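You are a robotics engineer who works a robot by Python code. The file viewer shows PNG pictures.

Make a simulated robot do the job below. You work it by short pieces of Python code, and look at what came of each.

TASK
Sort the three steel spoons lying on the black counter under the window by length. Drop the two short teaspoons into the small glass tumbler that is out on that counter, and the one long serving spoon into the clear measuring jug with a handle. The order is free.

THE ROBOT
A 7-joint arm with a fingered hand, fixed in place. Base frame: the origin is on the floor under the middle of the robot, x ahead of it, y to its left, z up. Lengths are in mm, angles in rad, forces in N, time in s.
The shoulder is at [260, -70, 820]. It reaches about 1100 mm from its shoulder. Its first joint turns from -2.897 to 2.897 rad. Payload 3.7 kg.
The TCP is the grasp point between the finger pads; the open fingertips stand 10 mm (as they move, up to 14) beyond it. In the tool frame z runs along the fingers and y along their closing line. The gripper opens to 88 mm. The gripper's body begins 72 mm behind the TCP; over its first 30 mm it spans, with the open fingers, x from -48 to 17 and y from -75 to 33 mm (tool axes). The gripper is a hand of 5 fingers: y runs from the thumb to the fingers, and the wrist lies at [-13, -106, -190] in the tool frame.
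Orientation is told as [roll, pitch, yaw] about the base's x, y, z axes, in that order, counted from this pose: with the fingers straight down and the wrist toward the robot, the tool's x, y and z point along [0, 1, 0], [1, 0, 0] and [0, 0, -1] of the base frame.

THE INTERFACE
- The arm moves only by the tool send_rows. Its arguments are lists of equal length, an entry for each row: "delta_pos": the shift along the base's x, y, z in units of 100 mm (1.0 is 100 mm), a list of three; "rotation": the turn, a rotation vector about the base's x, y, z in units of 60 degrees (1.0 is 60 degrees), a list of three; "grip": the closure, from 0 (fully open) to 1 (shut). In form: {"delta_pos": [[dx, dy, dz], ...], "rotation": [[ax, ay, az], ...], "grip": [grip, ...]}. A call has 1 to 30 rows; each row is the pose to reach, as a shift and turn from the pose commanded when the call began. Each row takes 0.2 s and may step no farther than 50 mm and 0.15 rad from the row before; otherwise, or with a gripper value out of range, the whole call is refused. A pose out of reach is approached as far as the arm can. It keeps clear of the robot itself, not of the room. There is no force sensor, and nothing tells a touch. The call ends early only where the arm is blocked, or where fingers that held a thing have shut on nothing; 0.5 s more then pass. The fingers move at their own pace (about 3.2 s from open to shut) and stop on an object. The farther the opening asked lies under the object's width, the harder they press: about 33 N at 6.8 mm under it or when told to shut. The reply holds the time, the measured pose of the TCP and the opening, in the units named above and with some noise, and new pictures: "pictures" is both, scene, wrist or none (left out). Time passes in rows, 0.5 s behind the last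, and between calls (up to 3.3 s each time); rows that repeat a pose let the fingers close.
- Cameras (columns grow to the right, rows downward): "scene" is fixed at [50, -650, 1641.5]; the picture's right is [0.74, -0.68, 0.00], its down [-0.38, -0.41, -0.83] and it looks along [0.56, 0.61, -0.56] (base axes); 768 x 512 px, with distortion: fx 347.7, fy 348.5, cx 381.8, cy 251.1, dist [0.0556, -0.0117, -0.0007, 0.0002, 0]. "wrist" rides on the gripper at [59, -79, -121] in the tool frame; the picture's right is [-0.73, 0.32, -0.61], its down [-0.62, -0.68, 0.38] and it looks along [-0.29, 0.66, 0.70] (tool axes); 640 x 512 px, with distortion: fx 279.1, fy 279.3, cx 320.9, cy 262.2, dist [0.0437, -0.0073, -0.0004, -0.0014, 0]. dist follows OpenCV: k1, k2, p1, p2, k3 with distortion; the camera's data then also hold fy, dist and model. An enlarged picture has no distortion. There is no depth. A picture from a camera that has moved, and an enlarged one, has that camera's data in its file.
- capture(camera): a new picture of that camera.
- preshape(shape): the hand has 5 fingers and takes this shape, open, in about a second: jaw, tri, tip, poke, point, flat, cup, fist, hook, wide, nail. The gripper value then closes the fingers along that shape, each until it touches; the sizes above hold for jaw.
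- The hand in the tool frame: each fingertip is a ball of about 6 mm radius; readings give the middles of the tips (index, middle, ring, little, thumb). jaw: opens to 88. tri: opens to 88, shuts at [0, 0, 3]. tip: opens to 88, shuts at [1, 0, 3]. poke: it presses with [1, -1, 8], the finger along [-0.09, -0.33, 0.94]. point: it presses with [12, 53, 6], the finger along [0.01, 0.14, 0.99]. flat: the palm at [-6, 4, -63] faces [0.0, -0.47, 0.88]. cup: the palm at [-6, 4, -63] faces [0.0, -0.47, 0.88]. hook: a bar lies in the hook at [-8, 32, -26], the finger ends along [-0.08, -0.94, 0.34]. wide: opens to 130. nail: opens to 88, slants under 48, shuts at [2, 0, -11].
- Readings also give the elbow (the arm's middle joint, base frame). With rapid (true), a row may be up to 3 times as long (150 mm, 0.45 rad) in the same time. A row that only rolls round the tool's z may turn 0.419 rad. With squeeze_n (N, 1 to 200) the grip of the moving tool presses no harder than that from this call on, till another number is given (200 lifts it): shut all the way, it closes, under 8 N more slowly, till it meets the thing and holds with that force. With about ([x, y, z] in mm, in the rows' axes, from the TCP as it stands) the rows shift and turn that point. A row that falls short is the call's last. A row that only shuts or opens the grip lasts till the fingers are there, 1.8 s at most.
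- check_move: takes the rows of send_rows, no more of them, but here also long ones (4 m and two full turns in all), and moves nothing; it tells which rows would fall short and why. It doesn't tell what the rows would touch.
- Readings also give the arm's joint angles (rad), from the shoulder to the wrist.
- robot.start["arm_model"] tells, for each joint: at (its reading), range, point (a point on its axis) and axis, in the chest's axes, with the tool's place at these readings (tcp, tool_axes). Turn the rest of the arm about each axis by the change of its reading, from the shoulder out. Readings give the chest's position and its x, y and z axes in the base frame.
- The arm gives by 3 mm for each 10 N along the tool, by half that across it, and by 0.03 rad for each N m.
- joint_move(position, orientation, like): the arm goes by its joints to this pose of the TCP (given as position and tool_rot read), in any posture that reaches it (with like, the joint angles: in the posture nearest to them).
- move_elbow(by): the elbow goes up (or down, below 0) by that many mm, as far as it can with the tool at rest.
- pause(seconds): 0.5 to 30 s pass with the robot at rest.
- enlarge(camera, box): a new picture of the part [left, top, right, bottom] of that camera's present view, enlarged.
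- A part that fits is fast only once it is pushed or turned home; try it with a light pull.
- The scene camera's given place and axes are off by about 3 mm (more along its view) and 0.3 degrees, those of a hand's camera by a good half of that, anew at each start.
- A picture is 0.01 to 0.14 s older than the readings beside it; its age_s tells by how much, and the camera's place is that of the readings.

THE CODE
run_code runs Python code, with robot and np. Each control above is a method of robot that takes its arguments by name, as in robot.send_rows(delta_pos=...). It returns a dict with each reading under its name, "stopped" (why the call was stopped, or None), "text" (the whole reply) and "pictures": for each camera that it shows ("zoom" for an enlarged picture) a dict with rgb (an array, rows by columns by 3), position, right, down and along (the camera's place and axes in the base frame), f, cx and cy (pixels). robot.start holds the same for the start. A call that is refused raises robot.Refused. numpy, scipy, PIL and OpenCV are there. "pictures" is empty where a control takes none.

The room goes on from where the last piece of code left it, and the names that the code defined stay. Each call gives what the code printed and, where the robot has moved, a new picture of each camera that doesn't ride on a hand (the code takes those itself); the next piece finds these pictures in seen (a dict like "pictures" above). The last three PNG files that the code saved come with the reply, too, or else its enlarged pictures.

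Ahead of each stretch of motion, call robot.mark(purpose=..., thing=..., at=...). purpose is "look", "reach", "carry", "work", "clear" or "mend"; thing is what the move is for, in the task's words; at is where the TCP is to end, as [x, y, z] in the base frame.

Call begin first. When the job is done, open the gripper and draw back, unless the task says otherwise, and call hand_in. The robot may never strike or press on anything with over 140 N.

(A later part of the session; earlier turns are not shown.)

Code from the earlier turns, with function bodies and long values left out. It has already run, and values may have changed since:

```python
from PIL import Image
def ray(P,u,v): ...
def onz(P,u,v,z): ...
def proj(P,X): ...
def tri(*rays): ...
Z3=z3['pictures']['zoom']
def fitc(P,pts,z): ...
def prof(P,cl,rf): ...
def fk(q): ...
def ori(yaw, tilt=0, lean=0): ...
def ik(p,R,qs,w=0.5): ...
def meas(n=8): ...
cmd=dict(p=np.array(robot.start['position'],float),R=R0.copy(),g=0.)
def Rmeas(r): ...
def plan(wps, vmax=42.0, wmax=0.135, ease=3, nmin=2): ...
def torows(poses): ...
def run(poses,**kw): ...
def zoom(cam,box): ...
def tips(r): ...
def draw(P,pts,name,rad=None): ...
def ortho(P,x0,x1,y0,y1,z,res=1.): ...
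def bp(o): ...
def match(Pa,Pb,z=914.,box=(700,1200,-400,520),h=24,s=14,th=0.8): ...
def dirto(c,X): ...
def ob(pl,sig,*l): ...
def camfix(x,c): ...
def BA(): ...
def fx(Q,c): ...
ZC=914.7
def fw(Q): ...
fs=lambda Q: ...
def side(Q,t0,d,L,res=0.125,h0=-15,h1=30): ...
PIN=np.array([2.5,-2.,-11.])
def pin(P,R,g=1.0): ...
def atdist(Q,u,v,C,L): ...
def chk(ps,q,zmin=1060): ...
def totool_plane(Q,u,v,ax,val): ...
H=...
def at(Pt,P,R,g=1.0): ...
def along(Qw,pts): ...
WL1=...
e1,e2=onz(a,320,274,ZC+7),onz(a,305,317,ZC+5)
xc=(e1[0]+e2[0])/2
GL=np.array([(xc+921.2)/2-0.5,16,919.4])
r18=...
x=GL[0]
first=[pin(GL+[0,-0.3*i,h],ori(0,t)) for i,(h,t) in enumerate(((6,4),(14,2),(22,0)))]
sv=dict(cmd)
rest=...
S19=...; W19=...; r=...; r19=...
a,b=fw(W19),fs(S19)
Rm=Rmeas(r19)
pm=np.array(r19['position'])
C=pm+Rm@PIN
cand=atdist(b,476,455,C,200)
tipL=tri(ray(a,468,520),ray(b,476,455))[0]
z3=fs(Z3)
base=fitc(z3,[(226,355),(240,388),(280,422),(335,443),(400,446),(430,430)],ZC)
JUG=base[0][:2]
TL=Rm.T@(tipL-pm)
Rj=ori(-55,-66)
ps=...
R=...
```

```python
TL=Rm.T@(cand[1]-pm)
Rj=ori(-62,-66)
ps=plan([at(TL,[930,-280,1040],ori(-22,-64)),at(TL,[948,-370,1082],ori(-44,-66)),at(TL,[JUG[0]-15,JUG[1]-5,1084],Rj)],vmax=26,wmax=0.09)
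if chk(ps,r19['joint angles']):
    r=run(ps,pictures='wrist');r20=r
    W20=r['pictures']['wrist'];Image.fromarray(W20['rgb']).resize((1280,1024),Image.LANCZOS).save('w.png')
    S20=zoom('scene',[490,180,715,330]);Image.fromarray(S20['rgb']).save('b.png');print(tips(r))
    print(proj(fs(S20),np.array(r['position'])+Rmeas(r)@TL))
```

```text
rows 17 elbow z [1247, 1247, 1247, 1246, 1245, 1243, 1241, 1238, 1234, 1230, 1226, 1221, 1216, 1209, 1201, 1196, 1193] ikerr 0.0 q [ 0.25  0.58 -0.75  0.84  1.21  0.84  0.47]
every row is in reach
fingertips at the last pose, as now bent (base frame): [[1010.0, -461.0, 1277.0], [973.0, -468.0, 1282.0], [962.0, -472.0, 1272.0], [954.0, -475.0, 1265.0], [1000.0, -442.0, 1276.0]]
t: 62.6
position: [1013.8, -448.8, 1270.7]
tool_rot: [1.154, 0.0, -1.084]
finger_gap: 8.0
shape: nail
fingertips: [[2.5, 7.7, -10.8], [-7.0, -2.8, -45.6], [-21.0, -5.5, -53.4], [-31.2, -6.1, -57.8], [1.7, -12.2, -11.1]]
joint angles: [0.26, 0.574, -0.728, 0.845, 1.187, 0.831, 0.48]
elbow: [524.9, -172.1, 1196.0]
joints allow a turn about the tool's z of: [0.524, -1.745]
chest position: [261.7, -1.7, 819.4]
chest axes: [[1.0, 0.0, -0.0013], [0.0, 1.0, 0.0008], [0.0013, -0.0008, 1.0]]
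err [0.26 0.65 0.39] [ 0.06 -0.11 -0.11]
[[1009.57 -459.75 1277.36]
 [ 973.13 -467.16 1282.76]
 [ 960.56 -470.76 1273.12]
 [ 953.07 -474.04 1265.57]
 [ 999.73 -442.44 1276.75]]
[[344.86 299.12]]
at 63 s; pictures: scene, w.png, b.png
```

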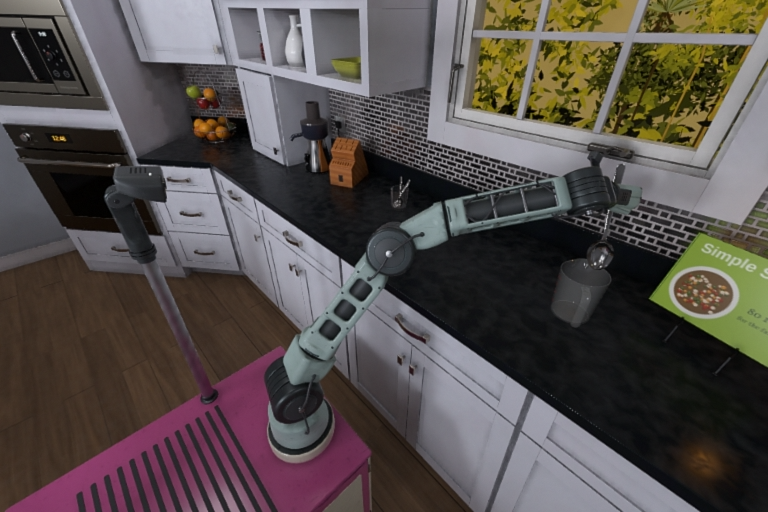

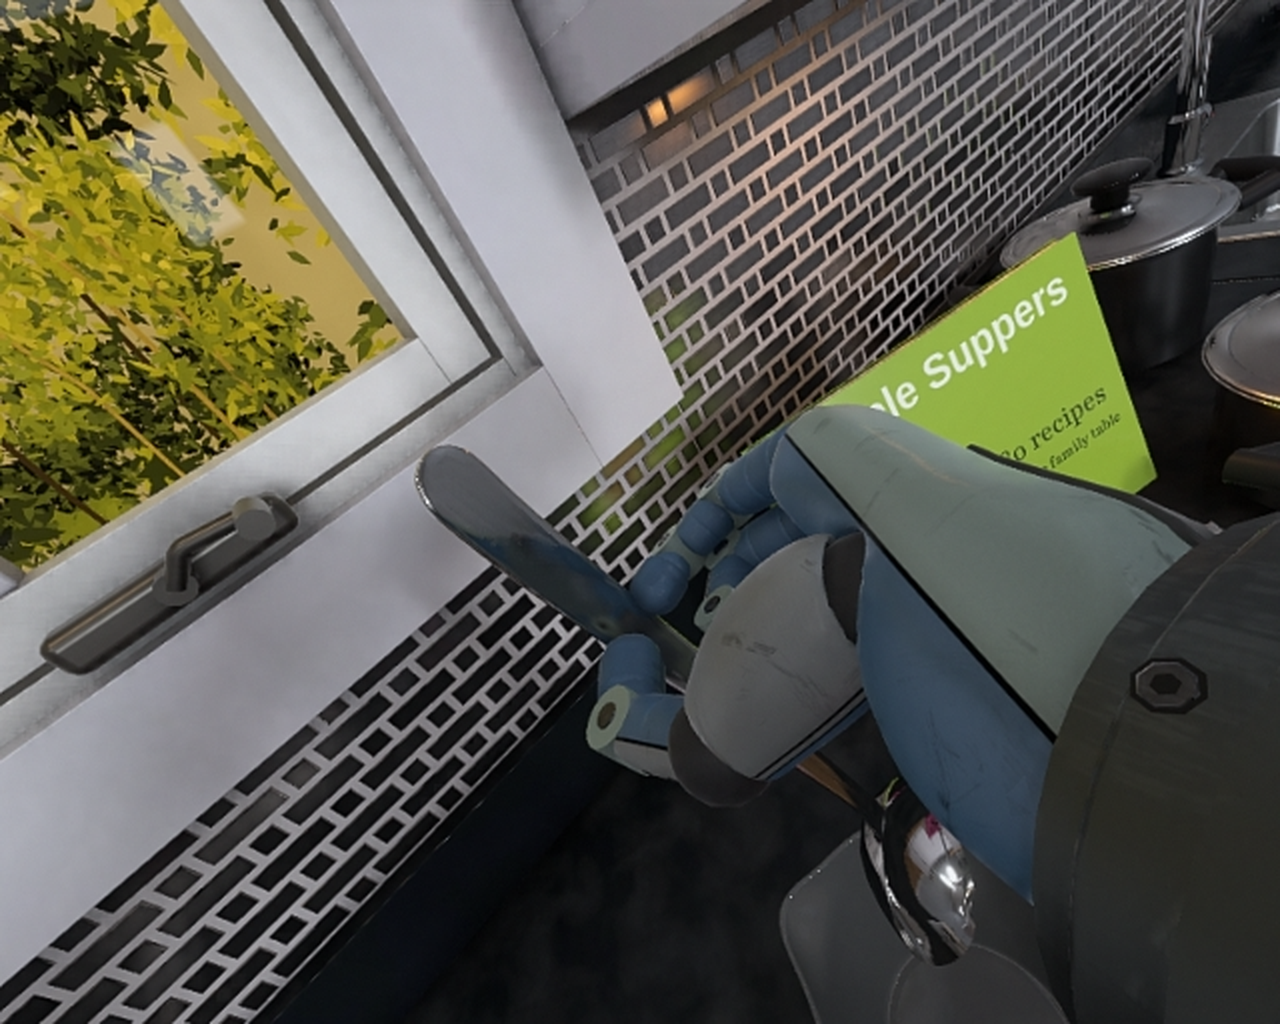

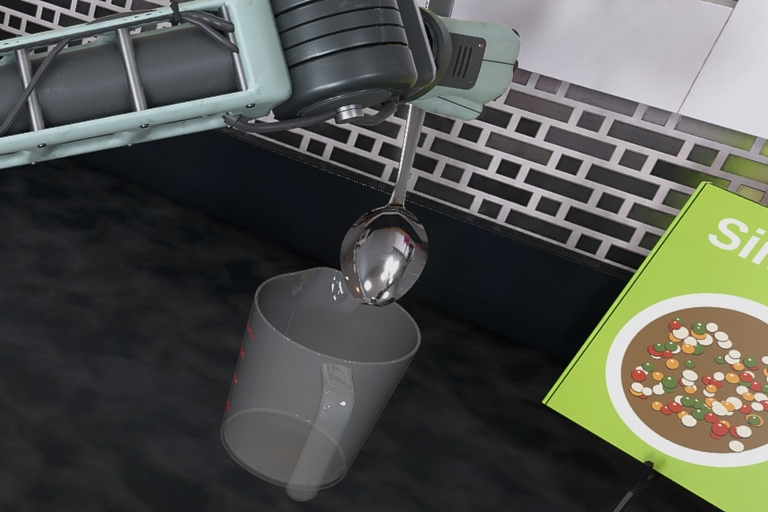

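```python
a,b=fw(W20),fs(S20);Rm=Rmeas(r20);pm=np.array(r20['position']);C=pm+Rm@PIN
WZ=zoom('wrist',[380,376,550,512]);Image.fromarray(WZ['rgb']).save('a.png')
tp=tri(ray(a,950/2,963/2),ray(b,374,306));nk=tri(ray(a,872/2,808/2),ray(b,396,206));en=tri(ray(a,424/2,452/2),ray(b,452,-60))
print(tp,nk,C,np.linalg.norm(tp[0]-C),atdist(b,374,306,C,200))
th=np.linspace(0,2*np.pi,40)
ring=lambda r_,z:np.c_[JUG[0]+r_*np.cos(th),JUG[1]+r_*np.sin(th),np.full(40,z)]
draw(fw(WZ),np.vstack([ring(60,1058),ring(47,919),tp[0],nk[0]]),'a.png')
for z in (917,919,921):print(z,fitc(z3,[(232,350),(245,323),(290,312),(350,325),(410,360),(434,405),(280,414)],z))
```

```text
(array([ 964.05, -476.88, 1080.03]), [9.85, 9.85]) (array([ 978.86, -474.36, 1163.32]), [3.12, 3.12]) [1004.87 -451.26 1277.44] 203.20661466839155 [array([ 865.64, -504.35, 1144.03]), array([ 961.28, -487.08, 1085.56])]
917 (array([ 969.53, -463.67,   47.58]), np.float64(1.1084658751320617))
919 (array([ 967.  , -464.19,   47.45]), np.float64(1.1054060523239428))
921 (array([ 964.47, -464.7 ,   47.32]), np.float64(1.1023462294342892))
at 63 s; pictures: a.png
```

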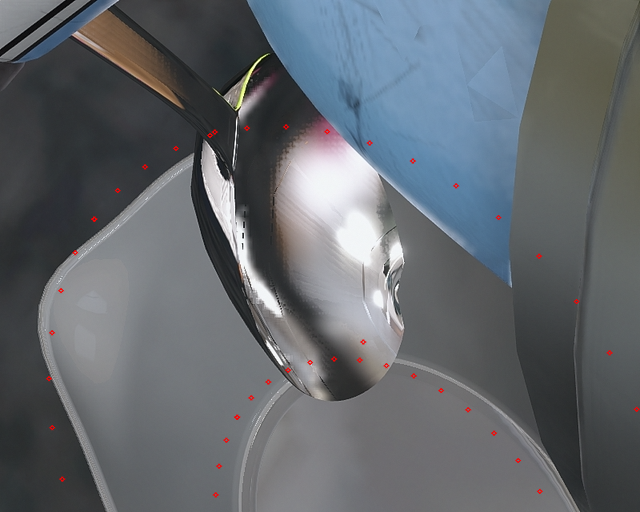

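```python
a=fw(WZ)
for z in (1058,1062):print('rim',fitc(a,[(190,155),(160,178),(105,510),(88,460)],z))
print('bottom',fitc(a,[(240,500),(248,430),(285,383),(400,360),(470,385),(530,440),(570,500)],919))
for p in [(400,250),(403,290),(403,330),(380,378)]:
    t=tri(ray(a,*p),ray(b,374,306));print(p,t,np.linalg.norm(t[0]-C))
print(tri(ray(a,222,130),ray(b,396,206)),'spout',tri(ray(a,43,292),ray(b,322,267)),tri(ray(a,43,292),ray(z3,398,76)))
print('bowl left',tri(ray(a,240,320),ray(b,341,250)))
```

```text
rim (array([ 965.68, -468.16,   58.89]), np.float64(0.2535629546865579))
rim (array([ 964.86, -467.56,   58.14]), np.float64(0.2503412540065355))
bottom (array([ 966.46, -470.15,   46.3 ]), np.float64(0.9385786321984))
(400, 250) (array([ 962.67, -491.19, 1087.11]), [4.59, 4.59]) 198.99257218810257
(403, 290) (array([ 960.63, -488.17, 1086.46]), [1.01, 1.01]) 199.48350670950796
(403, 330) (array([ 958.99, -485.04, 1085.79]), [2.54, 2.54]) 199.93163852384862
(380, 378) (array([ 960.79, -479.84, 1082.78]), [7.48, 7.48]) 201.62604127779565
(array([ 976.99, -473.55, 1163.56]), [1.83, 1.83]) spout (array([1025.4 , -435.29, 1063.88]), [6.34, 6.34]) (array([1025.69, -435.79, 1063.72]), [5.82, 5.82])
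bowl left (array([ 972.48, -454.2 , 1115.54]), [5.05, 5.05])
at 63 s; pictures: none, as the robot has not moved
```

```python
JUG=np.array([967.,-468.])
TL=Rm.T@(np.array([960.3,-487.3,1086.3])-pm);R=cmd['R']
ps=plan([at(TL,[953,-483,1058],R),at(TL,[947,-484,935],R),pin([994,-448,1110],ori(-62,-64)),pin([1016,-436,1099],ori(-62,-54))],vmax=18,wmax=0.06)
th=np.linspace(0,2*np.pi,40);RR=ring(61,1059)
for p,R_,g in ps[-7:]:
    hh=p+H@R_.T;print(p+R_@PIN,hh[:,2].min().round(),np.linalg.norm(hh[:,None]-RR,axis=2).min().round())
if chk(ps,r20['joint angles']):
    robot.mark(purpose='carry',thing='serving spoon',at=ps[-1][0].tolist())
    r=run(ps,pictures='wrist');r21=r
    Image.fromarray(r['pictures']['wrist']['rgb']).resize((960,768),Image.LANCZOS).save('w.png')
    S21=zoom('scene',[510,220,675,330]);Image.fromarray(S21['rgb']).save('b.png')
```

```text
[ 991.97 -447.47 1142.28] 1104.0 57.0
[ 991.87 -447.7  1125.25] 1087.0 44.0
[ 994.23 -447.98 1109.52] 1072.0 34.0
[ 998.97 -446.27 1103.72] 1068.0 33.0
[1006.3  -442.16 1100.05] 1067.0 32.0
[1012.51 -438.26 1099.03] 1067.0 32.0
[1016. -436. 1099.] 1068.0 31.0
rows 15 elbow z [1197, 1203, 1209, 1212, 1215, 1216, 1218, 1218, 1218, 1218, 1215, 1211, 1206, 1201, 1199] ikerr 0.0 q [ 0.13  0.56 -0.7   1.24  1.21  0.62  0.14]
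every row is in reach
fingertips at the last pose, as now bent (base frame): [[1022.0, -445.0, 1099.0], [986.0, -451.0, 1111.0], [973.0, -456.0, 1104.0], [965.0, -459.0, 1098.0], [1011.0, -427.0, 1097.0]]
t: 66.0
position: [1025.6, -432.9, 1091.1]
tool_rot: [0.942, 0.01, -1.083]
finger_gap: 8.0
shape: nail
fingertips: [[2.5, 7.7, -10.8], [-7.0, -2.8, -45.6], [-21.0, -5.5, -53.4], [-31.2, -6.1, -57.8], [1.7, -12.2, -11.1]]
joint angles: [0.119, 0.56, -0.712, 1.239, 1.206, 0.634, 0.154]
elbow: [527.0, -130.4, 1195.7]
joints allow a turn about the tool's z of: [1.222, -2.269]
chest position: [261.8, -1.7, 819.4]
chest axes: [[1.0, -0.0001, -0.0013], [0.0001, 1.0, 0.0008], [0.0013, -0.0008, 1.0]]
err [2.1  1.38 0.59] [ 0.49  0.29 -0.05]
at 66 s; pictures: scene, w.png, b.png
```

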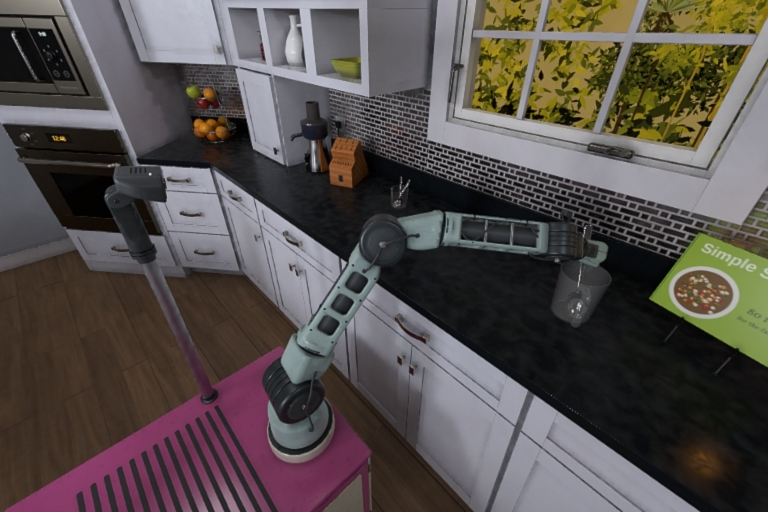

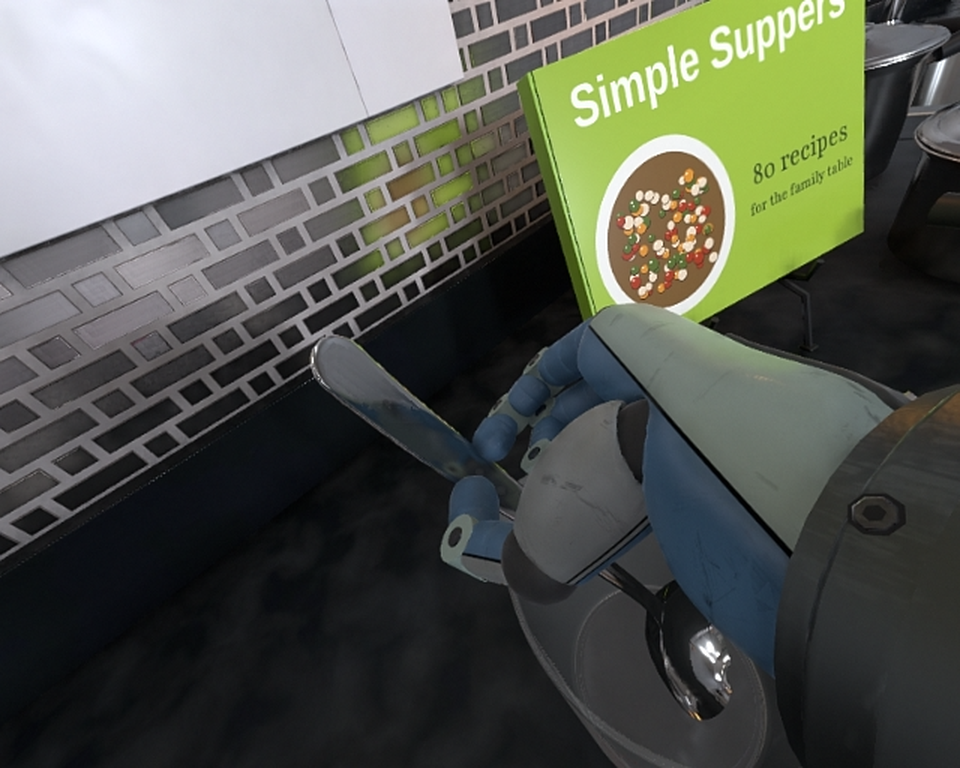

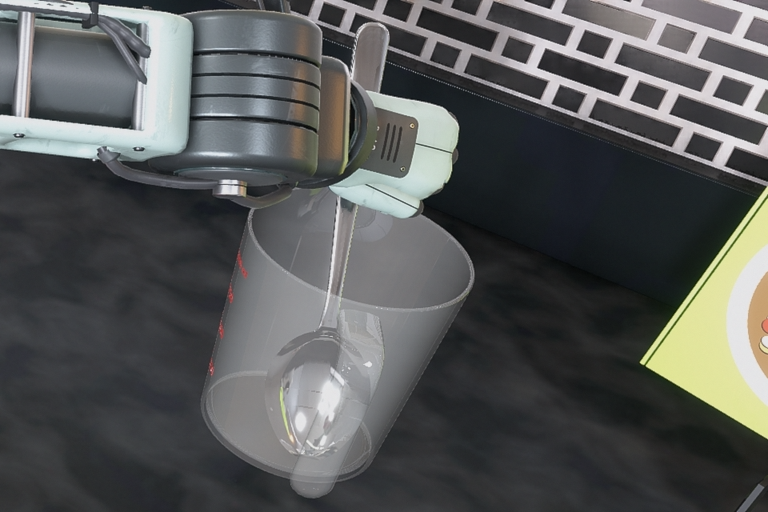

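```python
robot.mark(purpose='clear',thing='serving spoon',at=cmd['p'].tolist())
r=run([(cmd['p'],cmd['R'],0.62)],pictures='wrist');r22=r
Image.fromarray(r['pictures']['wrist']['rgb']).resize((960,768),Image.LANCZOS).save('w.png')
Image.fromarray(zoom('scene',[510,220,675,330])['rgb']).save('b.png')
```

```text
t: 67.2
position: [1025.4, -432.9, 1091.5]
tool_rot: [0.942, 0.008, -1.083]
finger_gap: 33.6
shape: nail
fingertips: [[0.4, 22.1, -10.2], [-7.2, -3.2, -39.1], [-21.6, -5.7, -46.9], [-29.9, -8.0, -52.8], [1.3, -23.8, -10.9]]
joint angles: [0.119, 0.559, -0.712, 1.239, 1.206, 0.634, 0.154]
elbow: [529.7, -128.5, 1197.7]
joints allow a turn about the tool's z of: [1.222, -2.269]
chest position: [261.7, -1.6, 819.4]
chest axes: [[1.0, 0.0, -0.0013], [0.0, 1.0, 0.0008], [0.0013, -0.0008, 1.0]]
err [1.9  1.38 0.99] [ 0.39  0.24 -0.05]
at 67 s; pictures: scene, w.png, b.png
```

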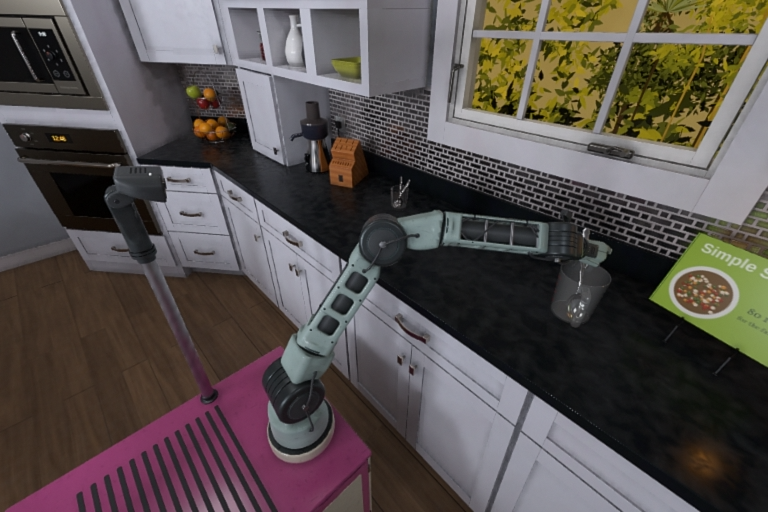

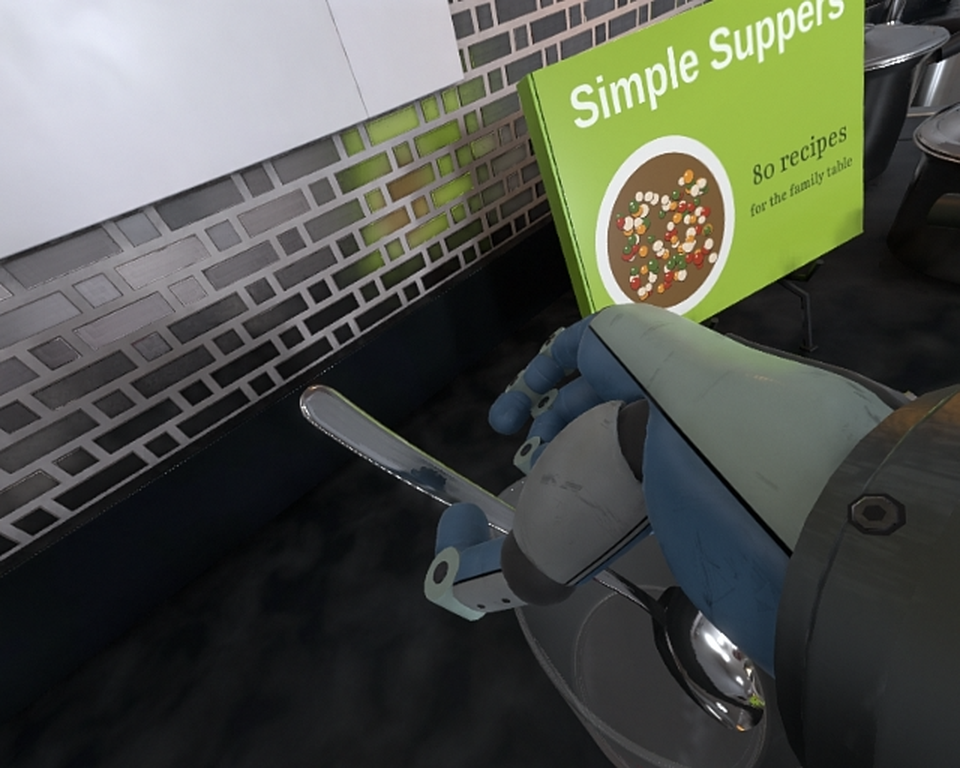

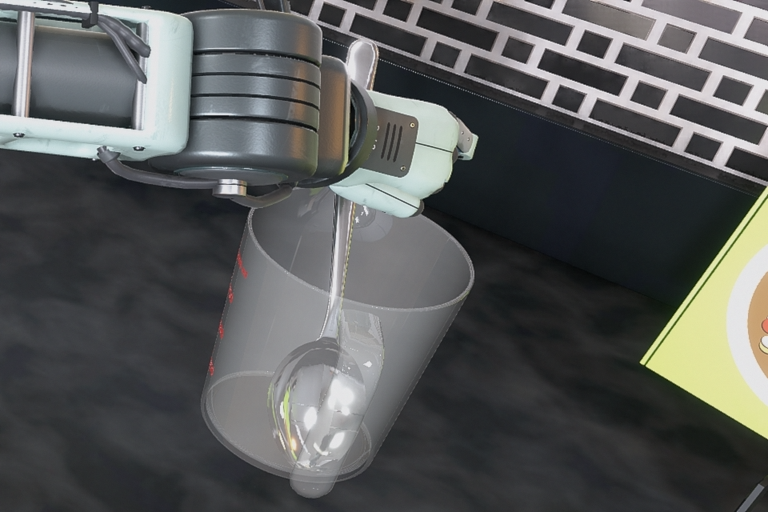

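```python
p=cmd['p'].copy();R=cmd['R']
pe=p+[-190,-40,150]
ps=plan([(p-55*R[:,2],R,0.5),(pe,R,0.0)],vmax=28)
if chk(ps,r22['joint angles']):
    robot.mark(purpose='clear',thing='serving spoon',at=pe.tolist())
    r=run(ps)
    Image.fromarray(zoom('scene',[340,160,460,240])['rgb']).save('a.png')
    Image.fromarray(zoom('scene',[510,220,675,330])['rgb']).save('b.png')
```

```text
rows 11 elbow z [1201, 1205, 1213, 1222, 1230, 1238, 1245, 1252, 1258, 1261, 1263] ikerr 0.0 q [ 0.17  0.27 -0.83  1.29  1.02  0.89  0.19]
every row is in reach
fingertips at the last pose, as now bent (base frame): [[838.0, -498.0, 1247.0], [801.0, -488.0, 1257.0], [787.0, -493.0, 1251.0], [778.0, -497.0, 1247.0], [816.0, -457.0, 1247.0]]
t: 69.7
position: [834.2, -474.6, 1239.4]
tool_rot: [0.943, 0.007, -1.085]
finger_gap: 82.3
shape: nail
fingertips: [[0.2, 48.8, 2.5], [-7.2, -3.2, -39.1], [-21.6, -5.7, -46.9], [-29.9, -8.0, -52.8], [0.2, -50.5, 0.3]]
joint angles: [0.171, 0.265, -0.831, 1.292, 1.012, 0.897, 0.197]
elbow: [401.1, -122.9, 1263.2]
joints allow a turn about the tool's z of: [1.222, -2.443]
chest position: [261.6, -1.7, 819.5]
chest axes: [[1.0, 0.0, -0.001], [0.0, 1.0, 0.0008], [0.001, -0.0008, 1.0]]
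err [ 0.7  -0.32 -1.11] [ 0.37  0.16 -0.17]
at 70 s; pictures: scene, a.png, b.png
```

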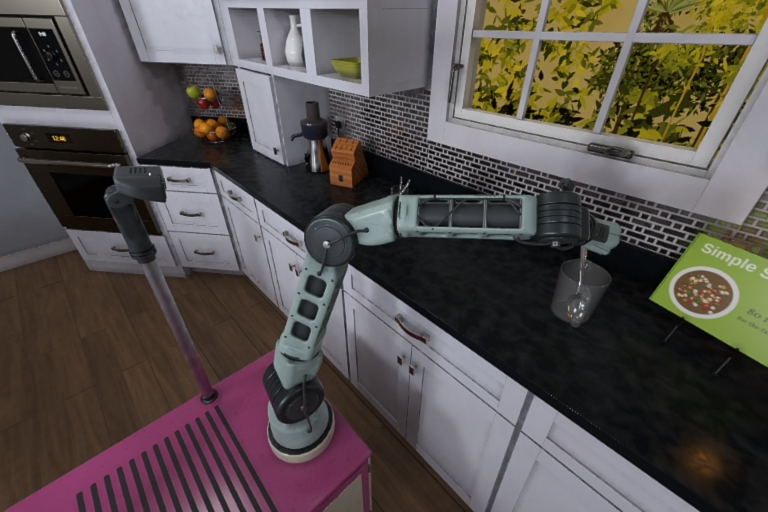

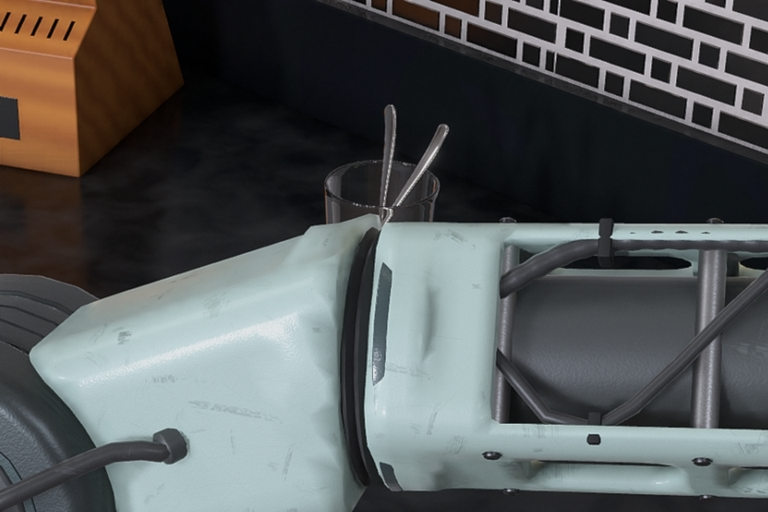

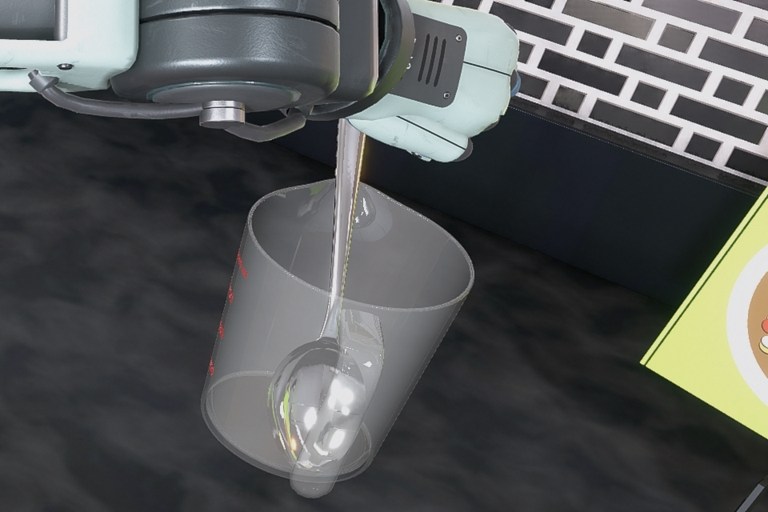

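Request:
hand_in()

```text
Handed in.
```

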